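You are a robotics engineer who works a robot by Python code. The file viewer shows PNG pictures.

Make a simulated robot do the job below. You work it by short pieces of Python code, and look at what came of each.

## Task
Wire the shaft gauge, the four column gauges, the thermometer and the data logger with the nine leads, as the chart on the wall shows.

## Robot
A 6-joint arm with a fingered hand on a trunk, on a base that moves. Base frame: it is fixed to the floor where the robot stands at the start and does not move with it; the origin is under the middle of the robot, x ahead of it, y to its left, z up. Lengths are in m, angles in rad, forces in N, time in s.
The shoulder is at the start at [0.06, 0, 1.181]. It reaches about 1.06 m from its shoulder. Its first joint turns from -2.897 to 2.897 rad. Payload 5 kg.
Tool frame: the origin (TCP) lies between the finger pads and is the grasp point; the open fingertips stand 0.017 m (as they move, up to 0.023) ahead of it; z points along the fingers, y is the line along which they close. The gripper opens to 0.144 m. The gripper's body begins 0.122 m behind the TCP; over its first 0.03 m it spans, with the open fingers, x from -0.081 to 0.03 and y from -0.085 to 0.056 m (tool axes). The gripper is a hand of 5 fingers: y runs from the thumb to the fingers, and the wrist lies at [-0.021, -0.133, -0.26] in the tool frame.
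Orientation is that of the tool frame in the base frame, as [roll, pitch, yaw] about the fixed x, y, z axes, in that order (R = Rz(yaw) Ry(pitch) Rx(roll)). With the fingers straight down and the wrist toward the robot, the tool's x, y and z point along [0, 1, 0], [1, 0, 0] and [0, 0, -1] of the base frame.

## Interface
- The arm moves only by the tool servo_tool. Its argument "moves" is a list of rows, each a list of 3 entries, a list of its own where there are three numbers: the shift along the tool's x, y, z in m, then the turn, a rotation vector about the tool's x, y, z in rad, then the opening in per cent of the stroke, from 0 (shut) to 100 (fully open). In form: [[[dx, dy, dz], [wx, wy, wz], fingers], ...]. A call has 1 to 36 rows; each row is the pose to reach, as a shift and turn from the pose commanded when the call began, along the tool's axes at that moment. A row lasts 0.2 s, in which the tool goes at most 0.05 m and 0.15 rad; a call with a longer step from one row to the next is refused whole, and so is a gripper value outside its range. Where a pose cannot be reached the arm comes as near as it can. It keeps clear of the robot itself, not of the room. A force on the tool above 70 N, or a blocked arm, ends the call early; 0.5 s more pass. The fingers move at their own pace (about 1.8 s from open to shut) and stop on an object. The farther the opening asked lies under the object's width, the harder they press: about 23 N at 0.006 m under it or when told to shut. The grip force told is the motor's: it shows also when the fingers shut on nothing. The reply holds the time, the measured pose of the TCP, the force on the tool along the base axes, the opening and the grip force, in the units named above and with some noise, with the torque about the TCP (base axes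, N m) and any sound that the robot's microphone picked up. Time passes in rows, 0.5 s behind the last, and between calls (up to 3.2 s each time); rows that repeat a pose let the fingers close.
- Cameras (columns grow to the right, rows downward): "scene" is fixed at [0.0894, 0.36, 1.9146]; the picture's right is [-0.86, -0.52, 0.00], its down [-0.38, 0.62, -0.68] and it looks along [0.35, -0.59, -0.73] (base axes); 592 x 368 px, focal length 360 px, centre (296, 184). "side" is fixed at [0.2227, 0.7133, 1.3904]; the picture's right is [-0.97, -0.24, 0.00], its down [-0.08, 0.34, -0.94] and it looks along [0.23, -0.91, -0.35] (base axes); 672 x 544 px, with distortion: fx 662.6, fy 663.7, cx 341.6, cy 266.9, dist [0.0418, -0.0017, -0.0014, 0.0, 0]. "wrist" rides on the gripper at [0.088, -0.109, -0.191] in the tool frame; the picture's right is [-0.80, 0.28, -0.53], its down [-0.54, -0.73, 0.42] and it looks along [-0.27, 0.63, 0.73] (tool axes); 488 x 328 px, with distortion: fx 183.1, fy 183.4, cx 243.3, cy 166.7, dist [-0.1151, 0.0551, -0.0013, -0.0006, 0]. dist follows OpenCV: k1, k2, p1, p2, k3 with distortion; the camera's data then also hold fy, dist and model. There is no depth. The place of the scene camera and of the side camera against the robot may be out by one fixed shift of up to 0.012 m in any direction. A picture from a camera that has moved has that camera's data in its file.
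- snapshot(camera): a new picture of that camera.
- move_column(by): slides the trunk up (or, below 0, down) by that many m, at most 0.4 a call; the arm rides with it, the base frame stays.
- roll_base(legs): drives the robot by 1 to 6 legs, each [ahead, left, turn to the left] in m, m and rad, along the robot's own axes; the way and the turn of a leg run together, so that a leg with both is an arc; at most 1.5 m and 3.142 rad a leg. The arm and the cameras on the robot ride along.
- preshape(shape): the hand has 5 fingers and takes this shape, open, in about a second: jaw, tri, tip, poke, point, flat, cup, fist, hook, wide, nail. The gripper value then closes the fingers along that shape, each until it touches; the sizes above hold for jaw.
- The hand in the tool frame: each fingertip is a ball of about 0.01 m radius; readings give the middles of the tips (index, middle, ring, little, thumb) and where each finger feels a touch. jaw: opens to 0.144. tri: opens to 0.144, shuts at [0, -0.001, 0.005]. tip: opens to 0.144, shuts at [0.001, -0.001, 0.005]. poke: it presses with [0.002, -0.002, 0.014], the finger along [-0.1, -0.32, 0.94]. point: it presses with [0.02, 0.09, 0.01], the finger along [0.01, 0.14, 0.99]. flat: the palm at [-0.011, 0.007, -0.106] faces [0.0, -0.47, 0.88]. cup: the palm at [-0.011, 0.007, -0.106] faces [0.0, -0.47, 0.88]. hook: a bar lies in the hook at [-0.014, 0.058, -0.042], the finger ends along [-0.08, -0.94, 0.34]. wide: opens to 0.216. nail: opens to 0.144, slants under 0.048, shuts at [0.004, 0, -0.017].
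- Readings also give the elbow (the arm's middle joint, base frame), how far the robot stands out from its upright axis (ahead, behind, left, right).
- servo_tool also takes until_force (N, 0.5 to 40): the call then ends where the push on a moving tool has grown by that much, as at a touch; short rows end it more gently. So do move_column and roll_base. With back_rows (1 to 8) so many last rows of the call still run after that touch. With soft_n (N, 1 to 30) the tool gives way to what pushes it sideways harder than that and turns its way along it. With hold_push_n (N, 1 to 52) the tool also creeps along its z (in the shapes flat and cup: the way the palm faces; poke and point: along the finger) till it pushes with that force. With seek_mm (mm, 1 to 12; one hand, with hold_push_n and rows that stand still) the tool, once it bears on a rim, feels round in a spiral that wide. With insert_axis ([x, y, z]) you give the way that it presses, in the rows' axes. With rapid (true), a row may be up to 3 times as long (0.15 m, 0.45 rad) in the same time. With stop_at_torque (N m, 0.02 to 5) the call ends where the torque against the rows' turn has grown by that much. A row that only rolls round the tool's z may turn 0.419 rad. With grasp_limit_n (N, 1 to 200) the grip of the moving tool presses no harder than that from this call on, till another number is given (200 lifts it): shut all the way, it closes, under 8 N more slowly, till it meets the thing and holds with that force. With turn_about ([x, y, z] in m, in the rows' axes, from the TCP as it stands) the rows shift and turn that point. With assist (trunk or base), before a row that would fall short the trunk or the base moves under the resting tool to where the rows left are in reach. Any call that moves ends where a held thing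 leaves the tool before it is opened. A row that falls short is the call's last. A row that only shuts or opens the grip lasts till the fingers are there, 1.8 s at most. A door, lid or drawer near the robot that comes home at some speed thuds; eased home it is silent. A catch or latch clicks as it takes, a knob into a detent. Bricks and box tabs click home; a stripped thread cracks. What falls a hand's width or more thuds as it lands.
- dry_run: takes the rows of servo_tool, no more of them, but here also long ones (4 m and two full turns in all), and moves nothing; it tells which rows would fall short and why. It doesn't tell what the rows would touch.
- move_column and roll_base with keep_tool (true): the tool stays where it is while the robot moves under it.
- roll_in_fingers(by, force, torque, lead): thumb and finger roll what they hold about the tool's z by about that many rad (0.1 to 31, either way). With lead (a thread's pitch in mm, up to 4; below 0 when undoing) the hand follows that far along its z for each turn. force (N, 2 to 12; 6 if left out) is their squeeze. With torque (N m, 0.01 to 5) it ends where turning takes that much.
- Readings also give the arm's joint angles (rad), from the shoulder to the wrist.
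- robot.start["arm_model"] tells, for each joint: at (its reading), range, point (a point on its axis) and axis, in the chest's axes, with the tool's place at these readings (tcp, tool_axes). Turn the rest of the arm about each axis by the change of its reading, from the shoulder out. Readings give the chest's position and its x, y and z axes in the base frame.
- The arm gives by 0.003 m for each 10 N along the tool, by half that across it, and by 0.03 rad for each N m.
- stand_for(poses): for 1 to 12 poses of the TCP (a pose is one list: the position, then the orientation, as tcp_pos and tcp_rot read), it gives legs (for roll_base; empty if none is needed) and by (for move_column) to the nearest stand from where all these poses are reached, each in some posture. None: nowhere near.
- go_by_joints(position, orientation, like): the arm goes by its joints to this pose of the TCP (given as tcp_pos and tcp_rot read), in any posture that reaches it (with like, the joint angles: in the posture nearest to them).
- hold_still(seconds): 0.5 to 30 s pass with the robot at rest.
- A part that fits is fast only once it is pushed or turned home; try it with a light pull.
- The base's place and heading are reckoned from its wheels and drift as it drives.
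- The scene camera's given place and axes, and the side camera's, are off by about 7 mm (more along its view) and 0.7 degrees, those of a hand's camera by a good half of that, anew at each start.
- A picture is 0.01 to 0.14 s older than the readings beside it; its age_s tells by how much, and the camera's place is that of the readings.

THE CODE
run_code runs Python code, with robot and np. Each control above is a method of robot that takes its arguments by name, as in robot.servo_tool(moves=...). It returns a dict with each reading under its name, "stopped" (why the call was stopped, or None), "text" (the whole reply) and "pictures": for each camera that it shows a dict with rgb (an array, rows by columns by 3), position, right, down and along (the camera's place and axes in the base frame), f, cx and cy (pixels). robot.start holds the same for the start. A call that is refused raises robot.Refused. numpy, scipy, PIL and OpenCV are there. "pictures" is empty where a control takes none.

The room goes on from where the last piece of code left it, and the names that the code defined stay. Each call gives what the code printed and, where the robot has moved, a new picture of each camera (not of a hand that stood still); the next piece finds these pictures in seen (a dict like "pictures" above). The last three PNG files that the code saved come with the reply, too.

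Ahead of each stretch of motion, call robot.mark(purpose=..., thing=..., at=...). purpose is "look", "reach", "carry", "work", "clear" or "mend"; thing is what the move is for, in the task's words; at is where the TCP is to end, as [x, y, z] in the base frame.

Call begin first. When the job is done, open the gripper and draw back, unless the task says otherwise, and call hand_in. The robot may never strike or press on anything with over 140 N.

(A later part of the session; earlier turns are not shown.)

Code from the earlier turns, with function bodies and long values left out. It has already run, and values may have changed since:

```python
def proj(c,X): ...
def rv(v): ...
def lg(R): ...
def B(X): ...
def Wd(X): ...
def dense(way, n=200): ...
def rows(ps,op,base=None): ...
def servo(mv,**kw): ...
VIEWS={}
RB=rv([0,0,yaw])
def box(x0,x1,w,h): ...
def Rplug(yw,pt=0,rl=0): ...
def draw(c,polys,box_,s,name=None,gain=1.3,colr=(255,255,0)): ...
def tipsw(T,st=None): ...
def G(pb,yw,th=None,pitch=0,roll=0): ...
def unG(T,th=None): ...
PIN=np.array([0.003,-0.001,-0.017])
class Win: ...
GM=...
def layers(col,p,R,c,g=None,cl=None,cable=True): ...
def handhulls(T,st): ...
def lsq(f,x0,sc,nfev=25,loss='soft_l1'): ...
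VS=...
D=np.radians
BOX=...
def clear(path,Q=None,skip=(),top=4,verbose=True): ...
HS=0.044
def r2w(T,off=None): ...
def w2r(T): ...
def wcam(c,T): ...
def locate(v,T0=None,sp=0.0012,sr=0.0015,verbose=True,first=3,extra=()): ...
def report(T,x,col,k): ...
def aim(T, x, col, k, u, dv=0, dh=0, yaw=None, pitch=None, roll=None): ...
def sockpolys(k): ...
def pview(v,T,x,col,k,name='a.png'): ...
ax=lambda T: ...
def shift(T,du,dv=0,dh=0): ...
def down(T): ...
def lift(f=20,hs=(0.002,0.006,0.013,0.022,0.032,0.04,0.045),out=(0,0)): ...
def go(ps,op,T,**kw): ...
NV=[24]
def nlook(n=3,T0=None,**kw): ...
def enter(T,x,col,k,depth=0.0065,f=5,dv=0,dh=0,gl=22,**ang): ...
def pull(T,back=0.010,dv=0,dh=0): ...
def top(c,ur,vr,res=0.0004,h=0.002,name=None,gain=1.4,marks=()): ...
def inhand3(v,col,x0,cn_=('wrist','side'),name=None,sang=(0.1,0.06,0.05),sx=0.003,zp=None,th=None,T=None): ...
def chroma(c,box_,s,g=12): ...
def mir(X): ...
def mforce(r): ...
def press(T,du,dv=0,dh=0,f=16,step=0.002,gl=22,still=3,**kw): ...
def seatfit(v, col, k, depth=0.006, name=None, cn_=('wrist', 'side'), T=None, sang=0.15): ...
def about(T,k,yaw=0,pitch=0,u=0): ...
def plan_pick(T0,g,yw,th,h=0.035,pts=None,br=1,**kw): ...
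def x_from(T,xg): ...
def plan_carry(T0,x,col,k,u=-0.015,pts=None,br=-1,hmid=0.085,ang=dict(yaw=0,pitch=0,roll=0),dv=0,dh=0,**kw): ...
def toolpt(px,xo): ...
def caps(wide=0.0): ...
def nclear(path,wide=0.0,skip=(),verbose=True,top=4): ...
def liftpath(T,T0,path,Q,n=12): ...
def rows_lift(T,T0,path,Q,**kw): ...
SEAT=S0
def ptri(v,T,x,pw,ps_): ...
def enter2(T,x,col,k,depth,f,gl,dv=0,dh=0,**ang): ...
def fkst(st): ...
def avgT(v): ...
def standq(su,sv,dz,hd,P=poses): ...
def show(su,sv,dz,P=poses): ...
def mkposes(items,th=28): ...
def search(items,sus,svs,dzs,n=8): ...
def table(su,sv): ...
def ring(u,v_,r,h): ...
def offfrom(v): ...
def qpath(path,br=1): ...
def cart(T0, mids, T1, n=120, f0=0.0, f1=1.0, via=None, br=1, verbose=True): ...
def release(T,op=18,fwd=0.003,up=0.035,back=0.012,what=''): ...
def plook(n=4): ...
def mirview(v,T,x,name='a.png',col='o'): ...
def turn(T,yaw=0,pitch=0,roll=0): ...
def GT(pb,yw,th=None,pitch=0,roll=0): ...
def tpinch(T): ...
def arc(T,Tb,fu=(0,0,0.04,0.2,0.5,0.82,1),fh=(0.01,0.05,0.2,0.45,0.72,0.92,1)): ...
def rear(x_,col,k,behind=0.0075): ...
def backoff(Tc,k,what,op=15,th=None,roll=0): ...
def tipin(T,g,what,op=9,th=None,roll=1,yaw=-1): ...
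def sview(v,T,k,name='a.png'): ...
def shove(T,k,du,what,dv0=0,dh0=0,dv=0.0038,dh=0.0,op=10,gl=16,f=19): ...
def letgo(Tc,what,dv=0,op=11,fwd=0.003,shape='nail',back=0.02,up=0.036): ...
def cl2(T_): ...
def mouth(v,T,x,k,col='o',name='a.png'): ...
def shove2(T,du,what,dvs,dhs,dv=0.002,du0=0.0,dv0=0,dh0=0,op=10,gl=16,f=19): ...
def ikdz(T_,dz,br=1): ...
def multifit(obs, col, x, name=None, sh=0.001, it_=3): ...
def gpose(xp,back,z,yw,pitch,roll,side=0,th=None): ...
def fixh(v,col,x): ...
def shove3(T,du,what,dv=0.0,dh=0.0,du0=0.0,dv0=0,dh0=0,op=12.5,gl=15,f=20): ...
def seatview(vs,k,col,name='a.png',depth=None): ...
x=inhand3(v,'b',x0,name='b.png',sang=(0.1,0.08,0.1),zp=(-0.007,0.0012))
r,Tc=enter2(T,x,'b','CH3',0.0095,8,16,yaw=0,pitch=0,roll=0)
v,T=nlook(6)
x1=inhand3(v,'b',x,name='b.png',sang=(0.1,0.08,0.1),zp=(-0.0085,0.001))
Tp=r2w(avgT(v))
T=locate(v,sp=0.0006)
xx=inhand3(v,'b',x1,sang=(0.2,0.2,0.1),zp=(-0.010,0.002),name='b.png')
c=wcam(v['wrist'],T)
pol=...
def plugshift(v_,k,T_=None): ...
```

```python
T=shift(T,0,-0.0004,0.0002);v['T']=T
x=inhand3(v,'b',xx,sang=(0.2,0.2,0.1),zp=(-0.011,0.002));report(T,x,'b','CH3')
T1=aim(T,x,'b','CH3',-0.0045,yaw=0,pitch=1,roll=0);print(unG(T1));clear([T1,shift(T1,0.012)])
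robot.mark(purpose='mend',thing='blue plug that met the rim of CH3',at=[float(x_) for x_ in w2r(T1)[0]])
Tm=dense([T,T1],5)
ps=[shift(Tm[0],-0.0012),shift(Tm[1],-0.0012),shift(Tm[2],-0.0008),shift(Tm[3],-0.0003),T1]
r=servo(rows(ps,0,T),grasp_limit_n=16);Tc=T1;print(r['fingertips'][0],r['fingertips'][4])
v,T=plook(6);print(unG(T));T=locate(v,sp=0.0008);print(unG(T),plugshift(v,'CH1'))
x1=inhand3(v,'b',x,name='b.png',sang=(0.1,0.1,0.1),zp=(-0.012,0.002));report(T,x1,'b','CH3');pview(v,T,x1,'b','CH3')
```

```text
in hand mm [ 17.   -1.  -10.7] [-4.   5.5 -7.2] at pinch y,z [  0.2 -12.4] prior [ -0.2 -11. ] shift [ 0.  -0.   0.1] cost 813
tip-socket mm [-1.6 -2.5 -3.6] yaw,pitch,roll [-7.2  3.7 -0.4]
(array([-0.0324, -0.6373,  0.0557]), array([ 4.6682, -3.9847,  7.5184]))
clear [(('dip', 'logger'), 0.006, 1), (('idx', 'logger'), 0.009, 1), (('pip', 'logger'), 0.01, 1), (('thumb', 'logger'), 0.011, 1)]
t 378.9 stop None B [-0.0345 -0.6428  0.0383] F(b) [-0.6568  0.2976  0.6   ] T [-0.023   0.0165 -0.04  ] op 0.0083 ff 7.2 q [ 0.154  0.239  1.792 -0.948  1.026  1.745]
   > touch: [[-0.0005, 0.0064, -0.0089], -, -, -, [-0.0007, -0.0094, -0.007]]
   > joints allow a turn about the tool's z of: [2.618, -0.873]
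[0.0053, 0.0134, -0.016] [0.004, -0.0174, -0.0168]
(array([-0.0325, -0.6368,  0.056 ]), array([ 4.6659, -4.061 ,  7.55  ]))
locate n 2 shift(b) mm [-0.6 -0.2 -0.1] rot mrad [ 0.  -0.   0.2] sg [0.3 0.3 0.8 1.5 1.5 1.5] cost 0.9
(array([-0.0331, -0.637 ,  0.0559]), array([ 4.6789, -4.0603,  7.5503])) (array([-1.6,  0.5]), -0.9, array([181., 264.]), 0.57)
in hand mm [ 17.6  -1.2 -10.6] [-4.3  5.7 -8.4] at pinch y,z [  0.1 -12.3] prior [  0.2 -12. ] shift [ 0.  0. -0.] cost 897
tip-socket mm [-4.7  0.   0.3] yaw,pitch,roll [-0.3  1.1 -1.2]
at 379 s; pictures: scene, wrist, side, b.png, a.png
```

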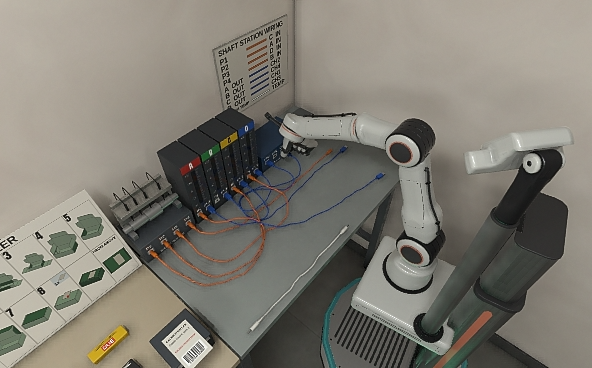

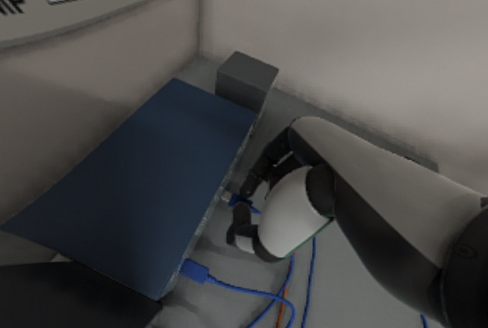

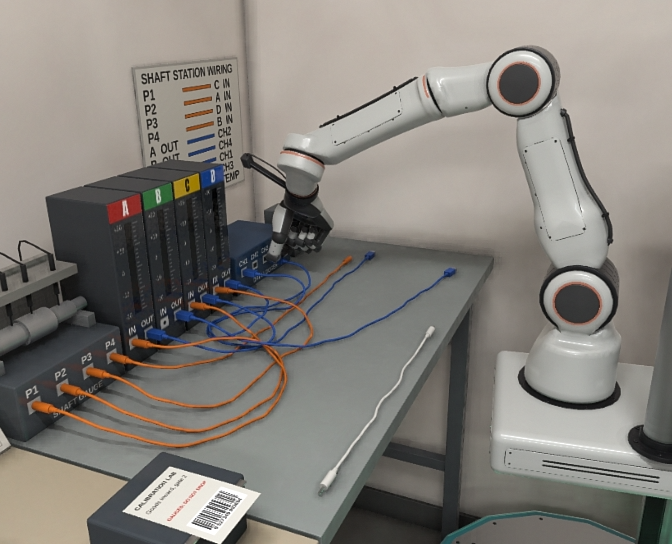

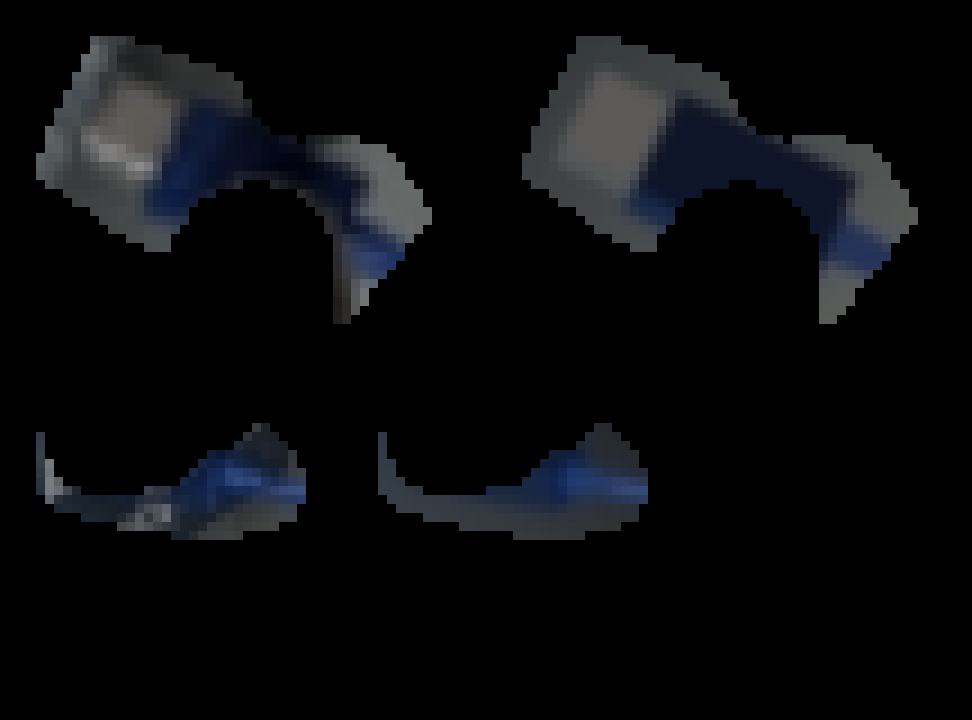

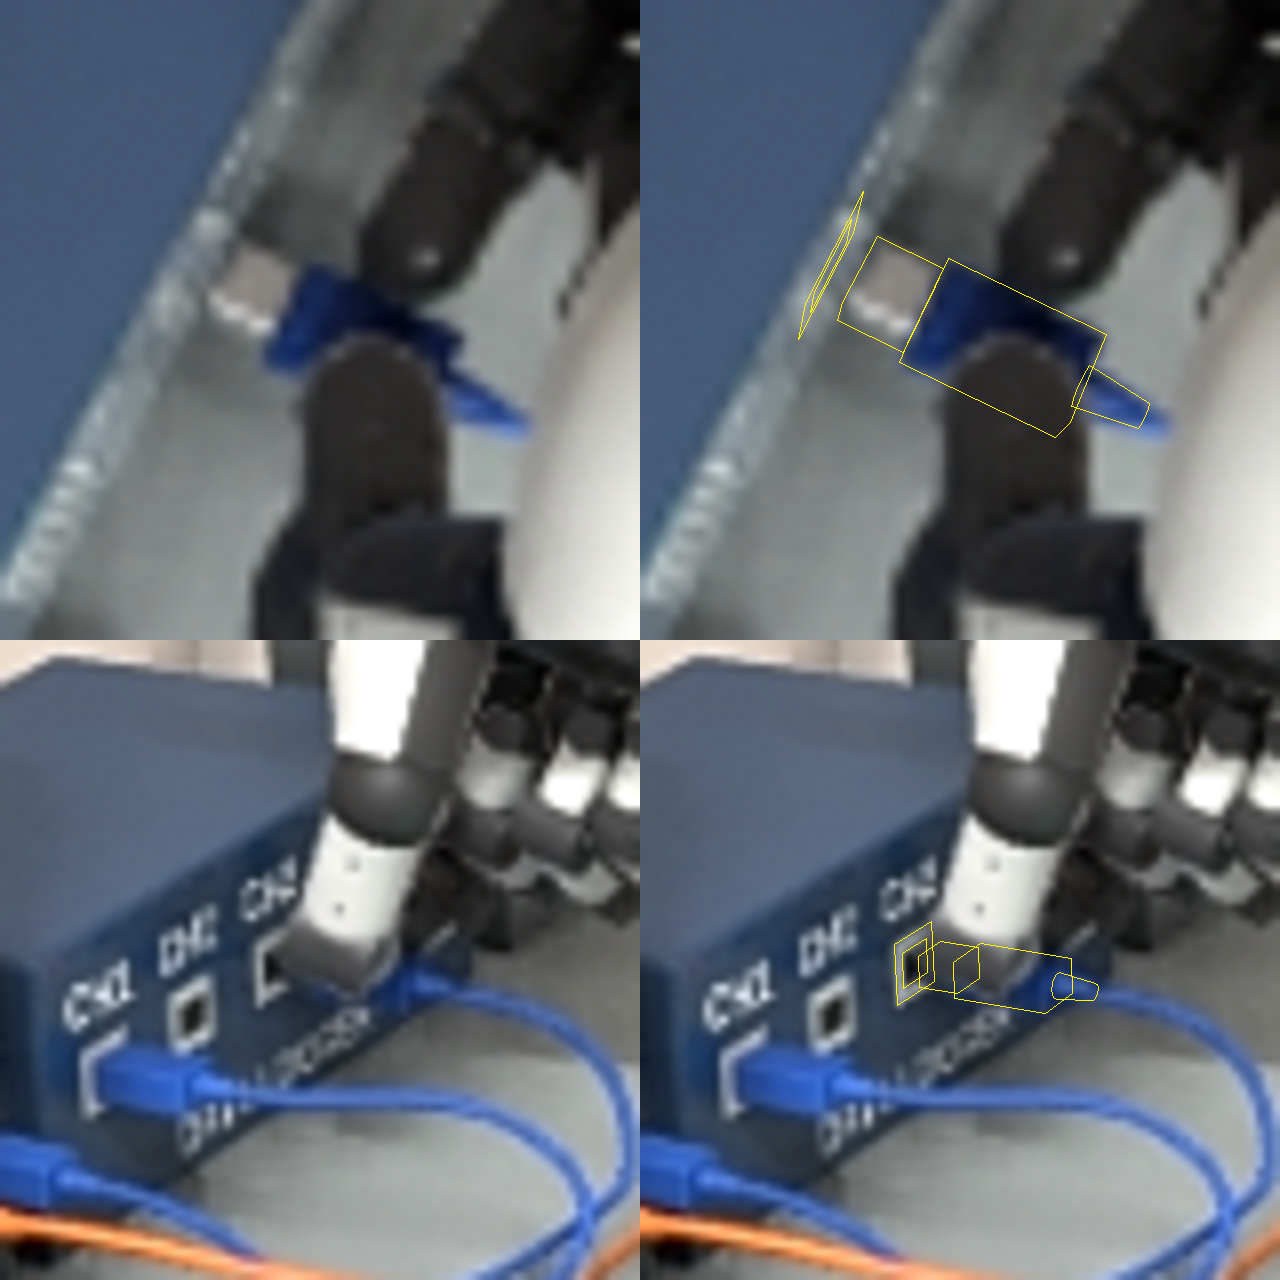

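```python
robot.mark(purpose='work',thing='blue plug of the D OUT lead into CH3',at=[float(x_) for x_ in w2r(shift(T,0.011))[0]])
x=x1
ps=[aim(T,x,'b','CH3',u_,dv=0.0003,yaw=0,pitch=1,roll=-0.5) for u_ in (-0.002,0.0005,0.0025,0.004,0.004)]
r=servo(rows(ps,0,T),until_force=4);Tc=ps[-1];print(r['fingertips'][0],r['fingertips'][4])
v,T=plook(6);print(unG(T));T=locate(v,sp=0.0008);print(unG(T),unG(Tc),plugshift(v,'CH1'))
x1=inhand3(v,'b',x,name='b.png',sang=(0.1,0.1,0.1),zp=(-0.012,0.002));report(T,x1,'b','CH3');pview(v,T,x1,'b','CH3')
```

```text
t 380.5 stop stopped in row 5: the force on the tool changed by as much as was asked; the commanded pose now lies on the row's line, as far along as the tool got B [-0.0272 -0.6426  0.0378] F(b) [ 0.9837 -1.0546  0.3   ] T [ 0.0065 -0.0395 -0.01  ] op 0.0083 ff 11.9 q [ 0.161  0.251  1.773 -0.925  1.018  1.726]
   > touch: [[-0.0007, 0.0067, -0.0074], -, -, -, [-0.0019, -0.0088, -0.0069]]
   > joints allow a turn about the tool's z of: [2.618, -0.873]
   > stopped in row 5: the force on the tool changed by as much as was asked; the commanded pose now lies on the row's line, as far along as the tool got
[0.0043, 0.0131, -0.0157] [0.004, -0.0174, -0.0168]
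(array([-0.0259, -0.637 ,  0.0557]), array([ 5.1916, -4.0052,  8.2644]))
locate n 1 shift(b) mm [-0.4  1.2 -0.1] rot mrad [-0.1 -0.   0.1] sg [0.3 0.4 0.8 1.5 1.5 1.5] cost 1.0
(array([-0.0262, -0.6357,  0.0556]), array([ 5.1969, -4.0053,  8.2614])) (array([-0.0244, -0.637 ,  0.0557]), array([ 5.0247, -4.0749,  8.2467])) (array([-0.6,  1.6]), -0.9, array([188., 265.]), 0.51)
in hand mm [15.8 -2.1 -9.3] [-7.6  7.4 -5.9] at pinch y,z [  0.  -11.4] prior [  0.4 -12. ] shift [ 0.  0. -0.] cost 821
tip-socket mm [ 0.6 -0.2  1.5] yaw,pitch,roll [-3.4  2.3  1.7]
at 380 s; pictures: scene, wrist, side, b.png, a.png
```

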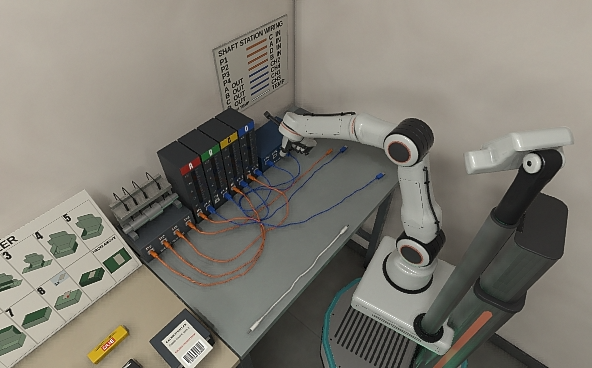

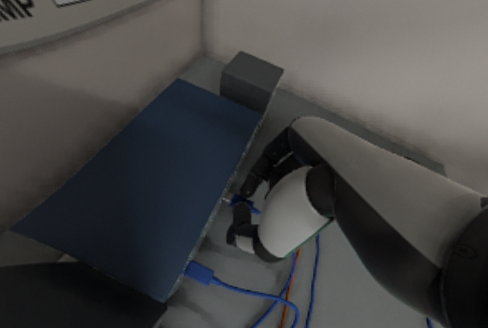

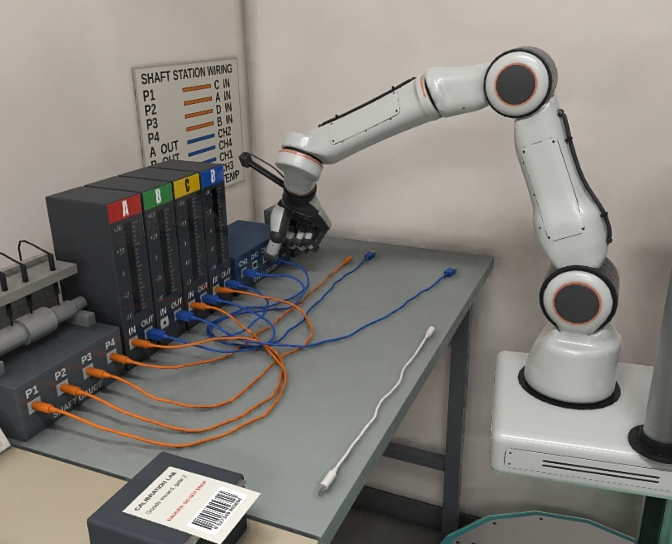

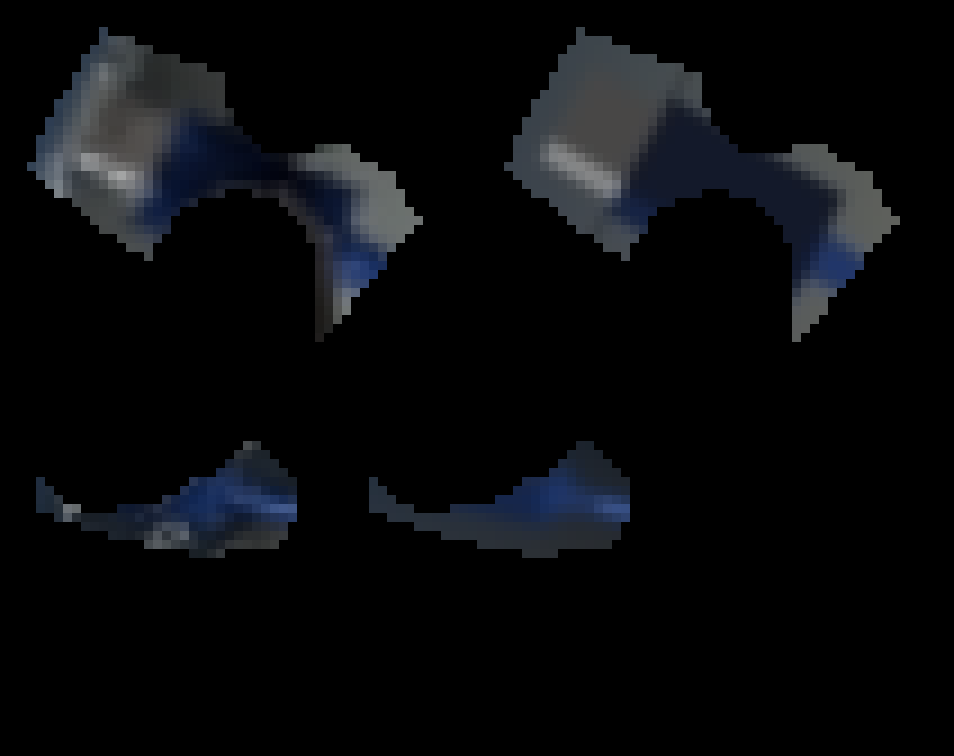

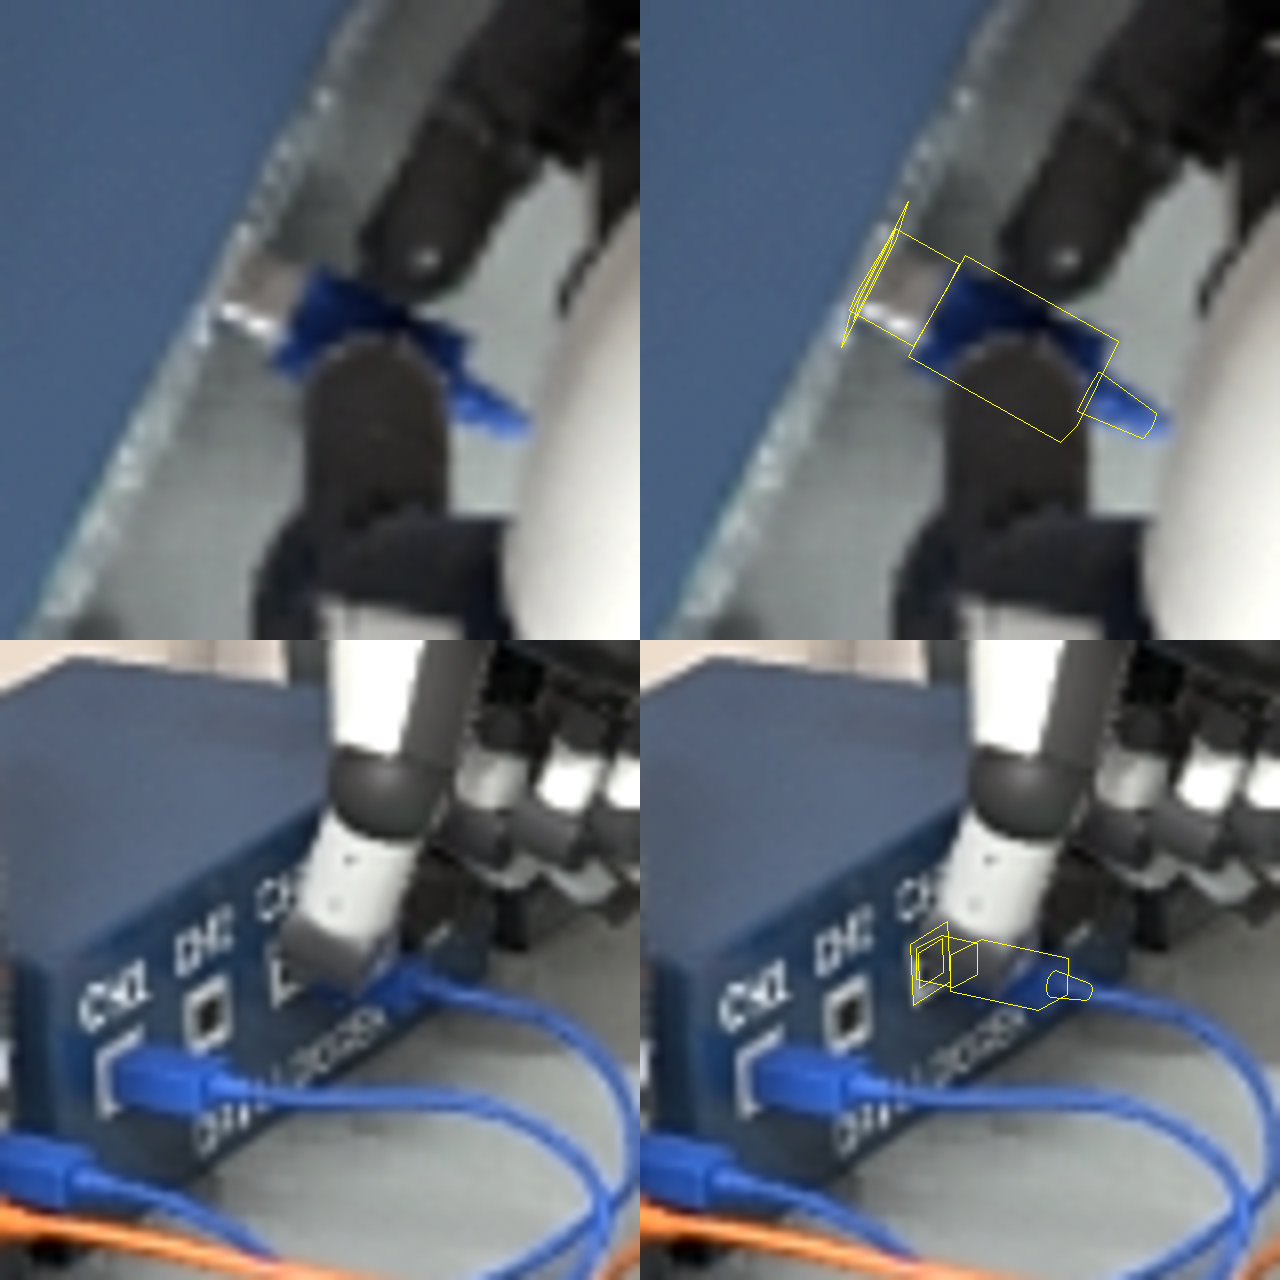

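```python
ps=[shift(T,0,-0.0005,0.0003),shift(T,0.001,-0.0009,0.0005),shift(T,0.0025,-0.0009,0.0005),shift(T,0.0036,-0.0009,0.0005)];ps+=[ps[-1]]*4
r=servo(rows(ps,0,T),grasp_limit_n=18);Tc=ps[-1];print(mforce(r).round(1),r['fingertips'][0],r['fingertips'][4])
v,T=plook(8);T=shift(T,-0.0004,-0.0002,0);v['T']=T;print(unG(T),unG(Tc),plugshift(v,'CH1'))
xq=x+[-0.0014,0,0,0,0,0];x1=inhand3(v,'b',xq,name='b.png',sang=(0.03,0.03,0.05),zp=(-0.012,0.001));report(T,x1,'b','CH3');pview(v,T,xq,'b','CH3')
```

```text
t 382.1 stop None B [-0.0253 -0.6428  0.0392] F(b) [-4.5216 -0.2352  0.4   ] T [-0.0346 -0.0361 -0.03  ] op 0.0079 ff 17.8 q [ 0.162  0.258  1.761 -0.925  1.021  1.719]
   > mean force: [-3.01, 0.31, 0.27]
   > touch: [[-0.0011, 0.0063, -0.0067], -, -, -, [-0.002, -0.0098, -0.0056]]
   > joints allow a turn about the tool's z of: [2.618, -0.873]
[-3.  -0.2  0.3] [0.0046, 0.0133, -0.0168] [0.0024, -0.0176, -0.0166]
(array([-0.0243, -0.638 ,  0.0571]), array([ 5.1676, -3.9545,  8.2946])) (array([-0.0226, -0.6366,  0.0561]), array([ 5.1969, -4.0053,  8.2614])) (array([-1.5,  0.6]), -0.9, array([188., 268.]), 0.43)
in hand mm [ 15.3  -1.3 -10.4] [-5.   6.  -7.3] at pinch y,z [ -0. -12.] prior [  0.4 -12. ] shift [ 0.   0.  -0.1] cost 693
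tip-socket mm [ 1.9 -1.2  1.9] yaw,pitch,roll [-0.6  1.3  0.6]
at 382 s; pictures: scene, wrist, side, b.png, a.png
```

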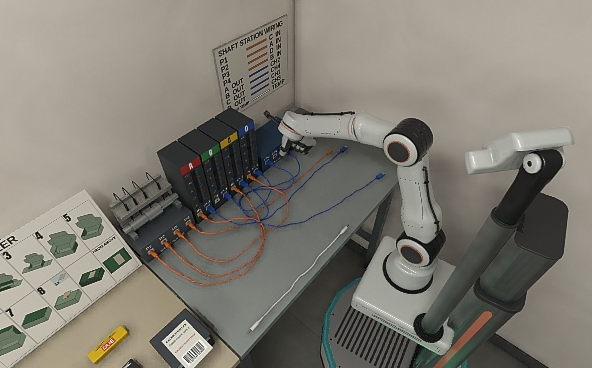

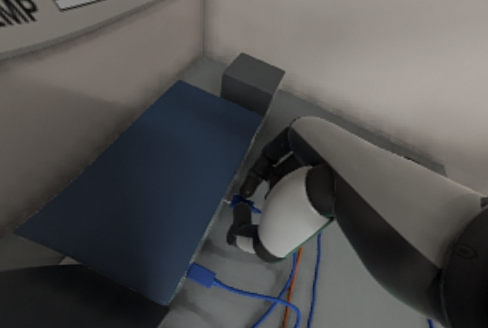

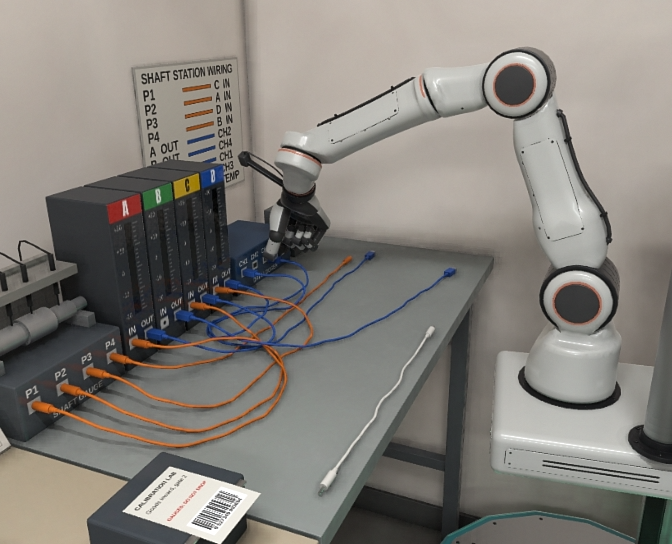

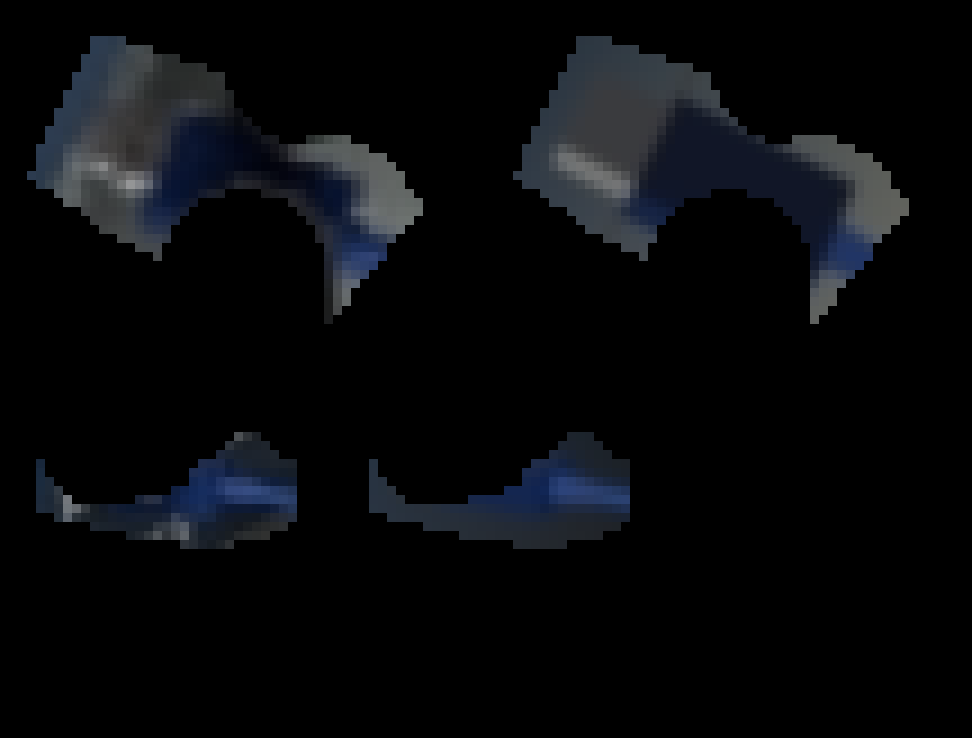

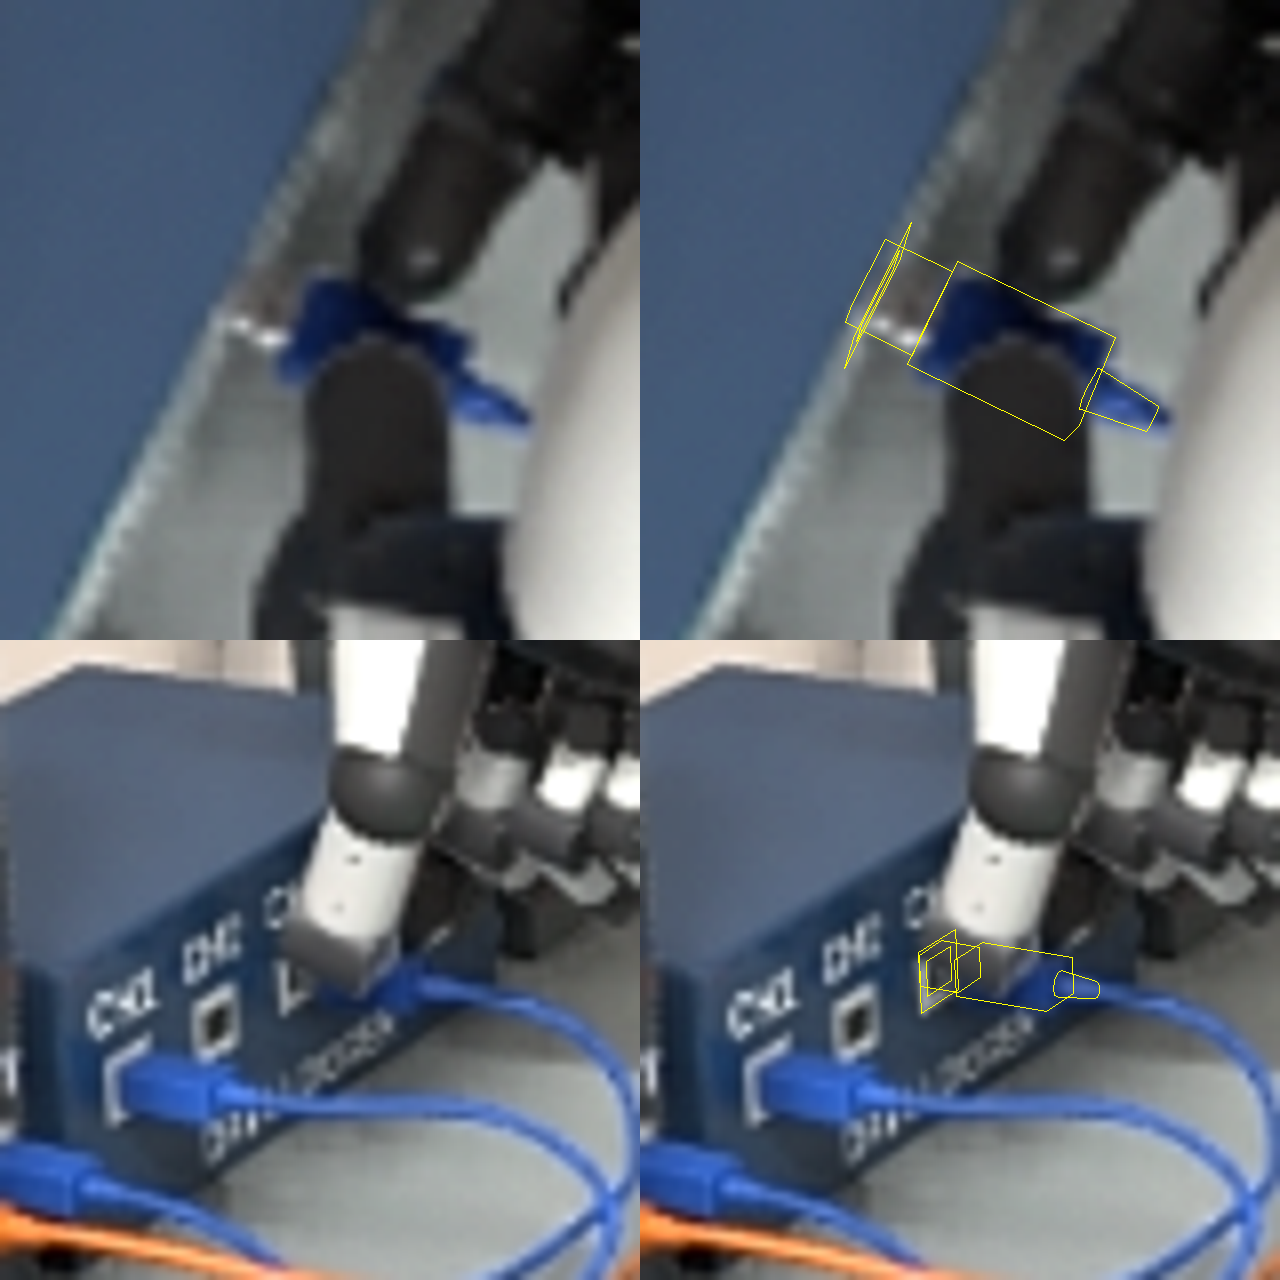

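```python
ps=[shift(Tc,0.0015,0.0002,-0.0005),shift(Tc,0.003,0.0004,-0.0009),shift(Tc,0.0042,0.0004,-0.001)];ps+=[ps[-1]]*2
r=servo(rows(ps,0,Tc));Tc=ps[-1];print(mforce(r).round(1),r['fingertips'][0],r['fingertips'][4])
v,T=plook(8);T=shift(T,-0.0004,-0.0002,0);v['T']=T;print(unG(T),unG(Tc),plugshift(v,'CH1'))
x_=seatfit(v,'b','CH3',0.005,name='c.png');seatview([v],'CH3','b',depth=x_[0])
```

```text
t 383.2 stop None B [-0.0224 -0.643   0.0381] F(b) [-6.7735 -0.098   1.9   ] T [-0.033  -0.0459 -0.01  ] op 0.008 ff 18.1 q [ 0.162  0.267  1.752 -0.925  1.023  1.719]
   > mean force: [-7.39, 0.12, 1.61]
   > touch: [[-0.0004, 0.0071, -0.0065], -, -, -, [-0.0019, -0.0088, -0.0064]]
   > joints allow a turn about the tool's z of: [2.618, -0.873]
[-7.3 -1.1  1.6] [0.0046, 0.0133, -0.0168] [0.0024, -0.0176, -0.0166]
(array([-0.0214, -0.6381,  0.0561]), array([ 5.0625, -3.9696,  8.1789])) (array([-0.0184, -0.6362,  0.0551]), array([ 5.1969, -4.0053,  8.2614])) (array([-1.1,  0.6]), -1.1, array([191., 269.]), 0.45)
seat depth mm 5.1 of 11.8 yaw,pitch [1.  0.6] shifts [-0.1 -0.6  0.1 -0.  -0.   0.1] cost 737
at 383 s; pictures: scene, wrist, side, c.png, a.png
```

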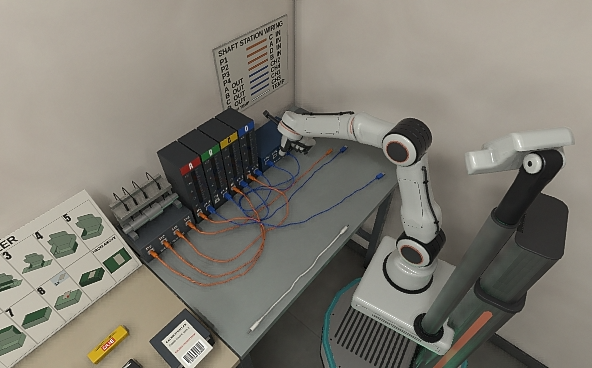

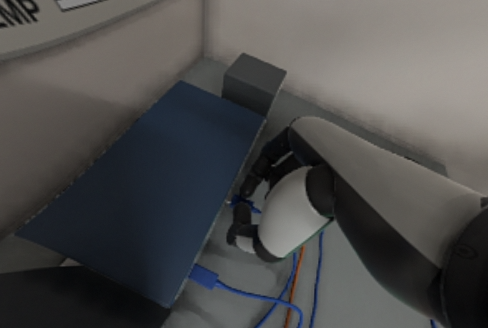

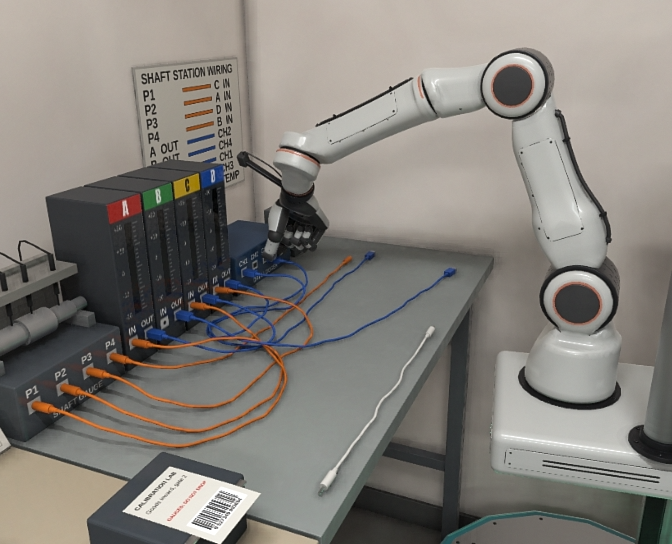

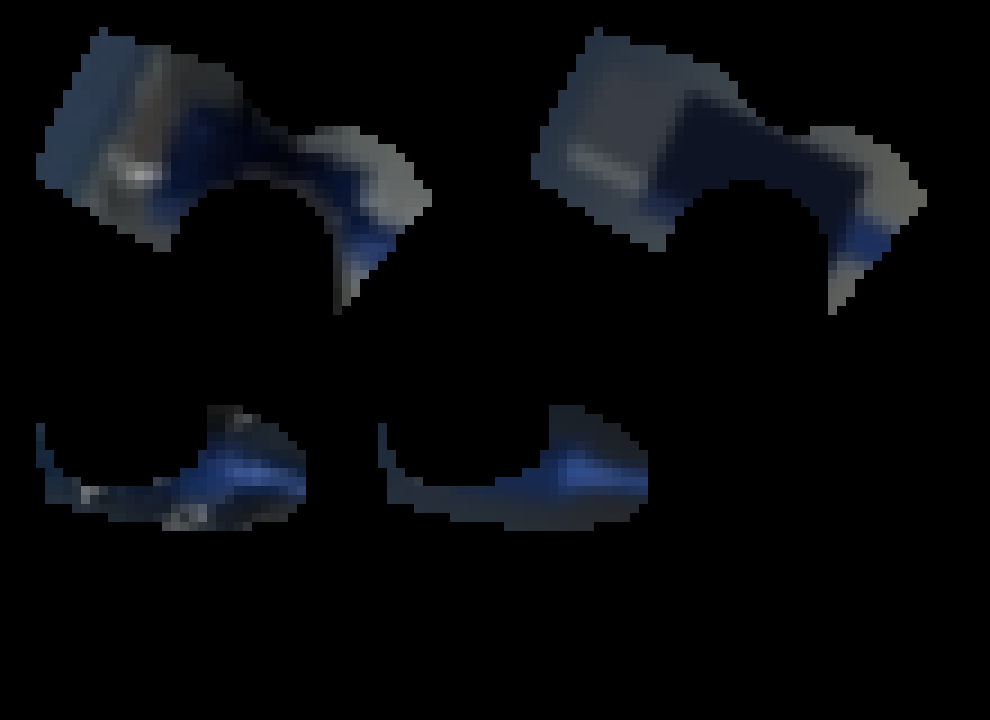

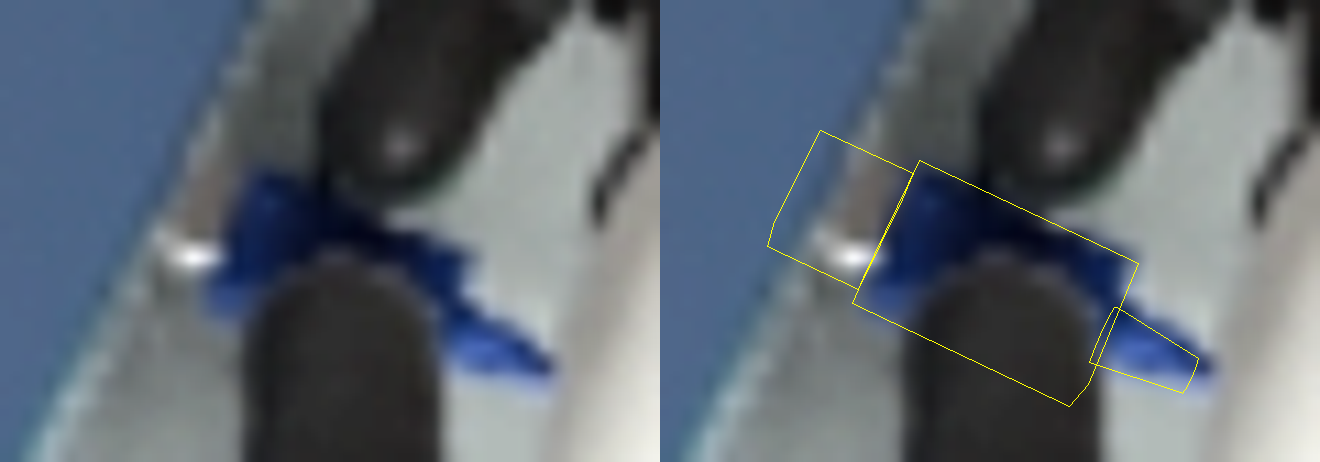

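```python
TH=D(28.5)
def behind(Tc,T,k,col,depth,what,h=0.0498,yaw=-3,pitch=1,roll=4,dv=-0.0002,op=12.5,gap=0.0115,relax=0.003):
    Tg=G([depth-GM[col][3]-GM[col][0]-gap,VS[k]+dv,h],D(yaw),None,D(pitch),D(roll))
    Tc=(T[0]+RB@[((Tc[0]-T[0])@RB)[0],0,((Tc[0]-T[0])@RB)[2]],Tc[1]);T1=shift(Tc,-relax)
    # shift of the pinch, not of the TCP, is spread along the way
    p1=B(T1[0]+T1[1]@PIN);p2=B(Tg[0]+Tg[1]@PIN);w=lg(Tg[1]@T1[1].T);ps=[T1,T1]
    for a,b in zip((0.12,0.38,0.68,0.9,1),(0,0.1,0.45,0.85,1)):
        R=rv(w*a)@T1[1];ps.append((Wd(p1+(p2-p1)*[a,a,b])-R@PIN,R))
    robot.mark(purpose='reach',thing=what,at=[float(x) for x in w2r(Tg)[0]])
    return servo(rows(ps,op,Tc)),Tg
r,Tc=behind(Tc,T,'CH3','b',0.0048,'rear shoulder of the blue plug in CH3')
v,T=plook(5);print(unG(T));T=locate(v,sp=0.0008);print(unG(T),B(tipsw(T,v['st'])[[0,4]]),plugshift(v,'CH1'));x2=seatfit(v,'b','CH3',0.005,name='c.png');print(rear(x2,'b','CH3',0.0));sview(v,T,'CH3')
```

```text
t 385.1 stop None B [-0.0443 -0.6411  0.0328] F(b) [ 0.2783 -0.461   0.5   ] T [ 0.0115 -0.0082  0.    ] op 0.0185 ff 0.0 q [ 0.086  0.19   1.941 -1.183  0.991  2.204]
   > joints allow a turn about the tool's z of: [2.443, -0.873]
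(array([-0.0459, -0.6342,  0.05  ]), array([-3.1945,  0.7927,  4.0756]))
locate n 5 shift(b) mm [-0.2 -0.9  0.2] rot mrad [-0.1 -0.  -0.5] sg [0.2 0.3 0.6 1.5 1.5 1.2] cost 4.1
(array([-0.0461, -0.6352,  0.0502]), array([-3.2245,  0.7953,  4.068 ])) [[-0.0456 -0.657   0.0477]
 [-0.0461 -0.6156  0.053 ]] (array([-2.1,  0.9]), -0.5, array([180., 268.]), 0.47)
seat depth mm 5.2 of 11.8 yaw,pitch [0.1 2.3] shifts [ 0.2  0.  -0.  -0.2 -0.1  0.1] cost 792
[-0.0344 -0.6356  0.0426]
at 385 s; pictures: scene, wrist, side, c.png, a.png
```

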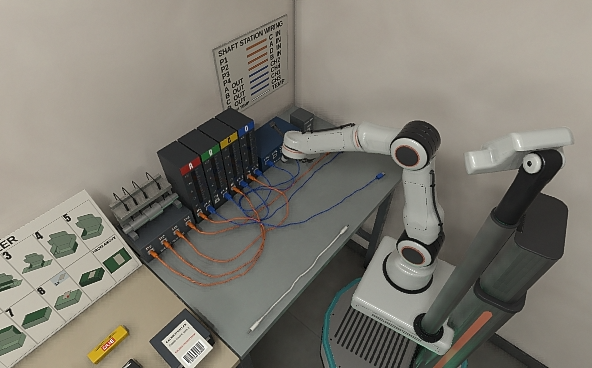

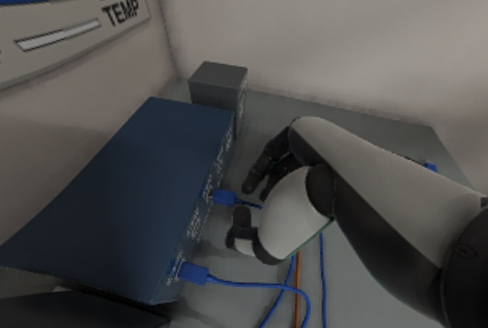

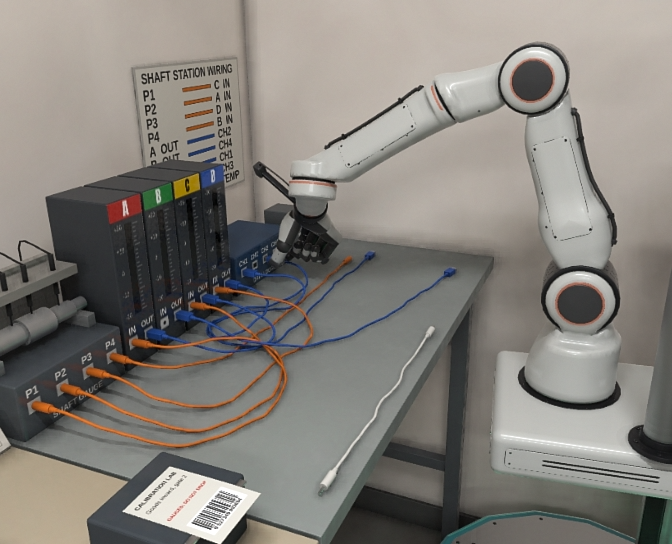

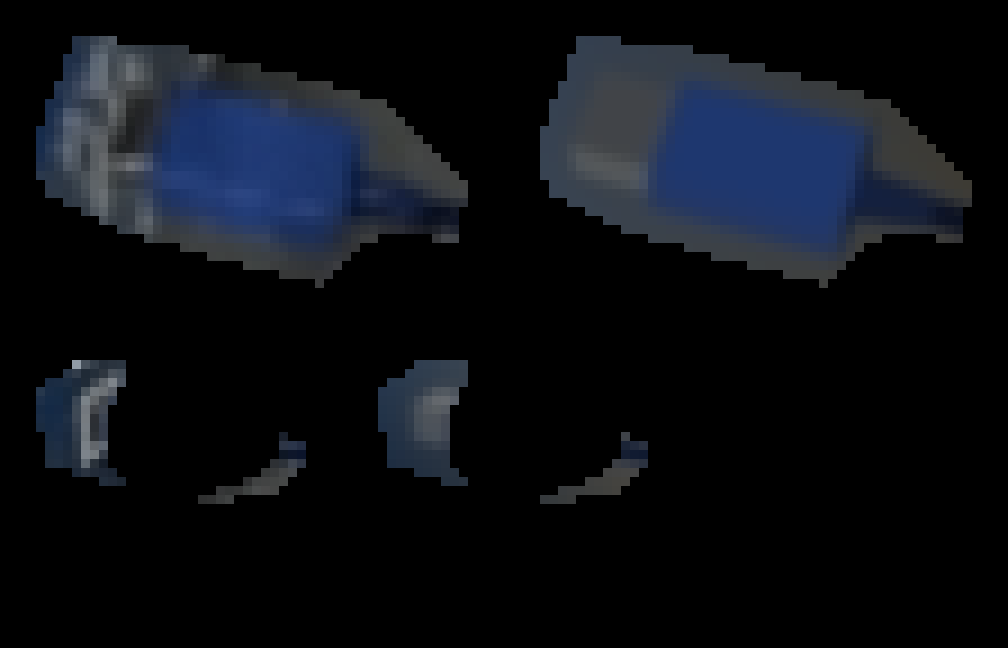

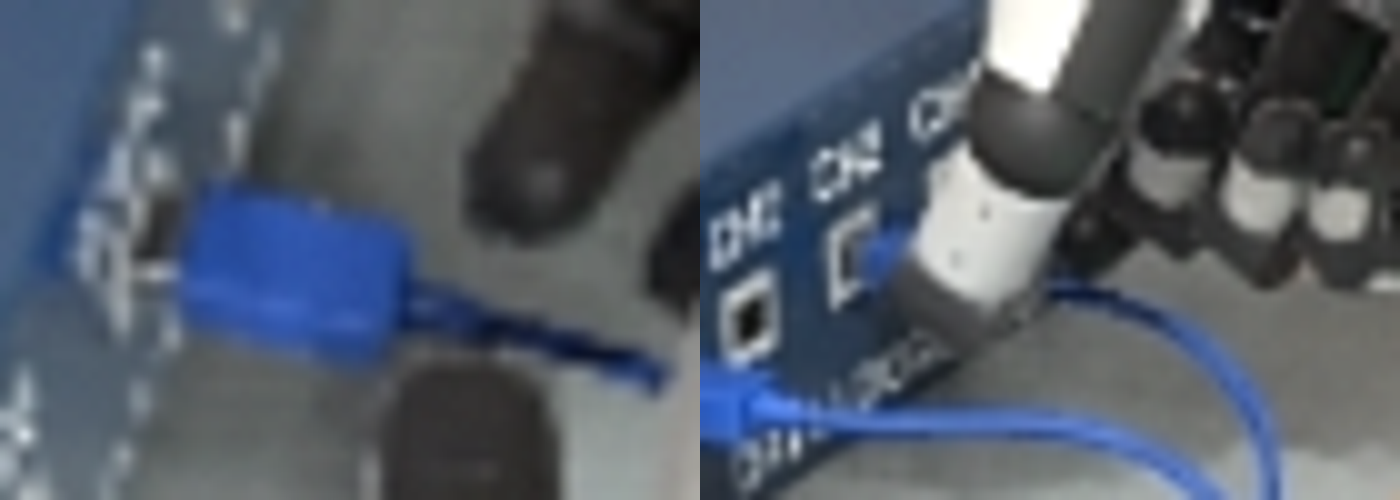

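```python
r,Tc=shove3(T,0.0125,'blue plug of the D OUT lead into CH3',dv=0.0008,dh=0.0008,du0=0.0008,dv0=0.0002,dh0=-0.0014,f=19)
v,T=plook(5);T=locate(v,sp=0.0008);print(unG(T),unG(Tc),mforce(r));x2=seatfit(v,'b','CH3',0.011);seatview([v],'CH3','b')
```

```text
t 388.1 stop None B [-0.0374 -0.6423  0.0318] F(b) [-17.3601   0.1918   1.    ] T [ 0.0128 -0.1398 -0.05  ] op 0.0001 ff 15.4 q [ 0.087  0.216  1.911 -1.18   0.998  2.197]
   > mean force: [-17.24, 3.23, 1.15]
   > touch: [[0.0079, 0.0019, -0.0058], -, -, -, [0.0059, -0.0046, -0.0074]]
   > joints allow a turn about the tool's z of: [2.443, -1.047]
   > heard: snap
[0.006, 0.0087, -0.0151] [0.0029, -0.0123, -0.0182]
locate n 4 shift(b) mm [-0.5 -0.1 -0.1] rot mrad [ 0.2 -0.  -1. ] sg [0.2 0.3 0.6 1.5 1.5 1.5] cost 3.8
(array([-0.0391, -0.6356,  0.0489]), array([-3.4687,  0.6998,  4.1584])) (array([-0.0328, -0.6342,  0.0496]), array([-3.2245,  0.7953,  4.068 ])) [-17.5355   0.3961   1.15  ]
seat depth mm 10.9 of 11.8 yaw,pitch [-0.8  1.6] shifts [-0.1  0.4 -0.2  0.2  0.   0. ] cost 654
at 388 s; pictures: scene, wrist, side, a.png
```

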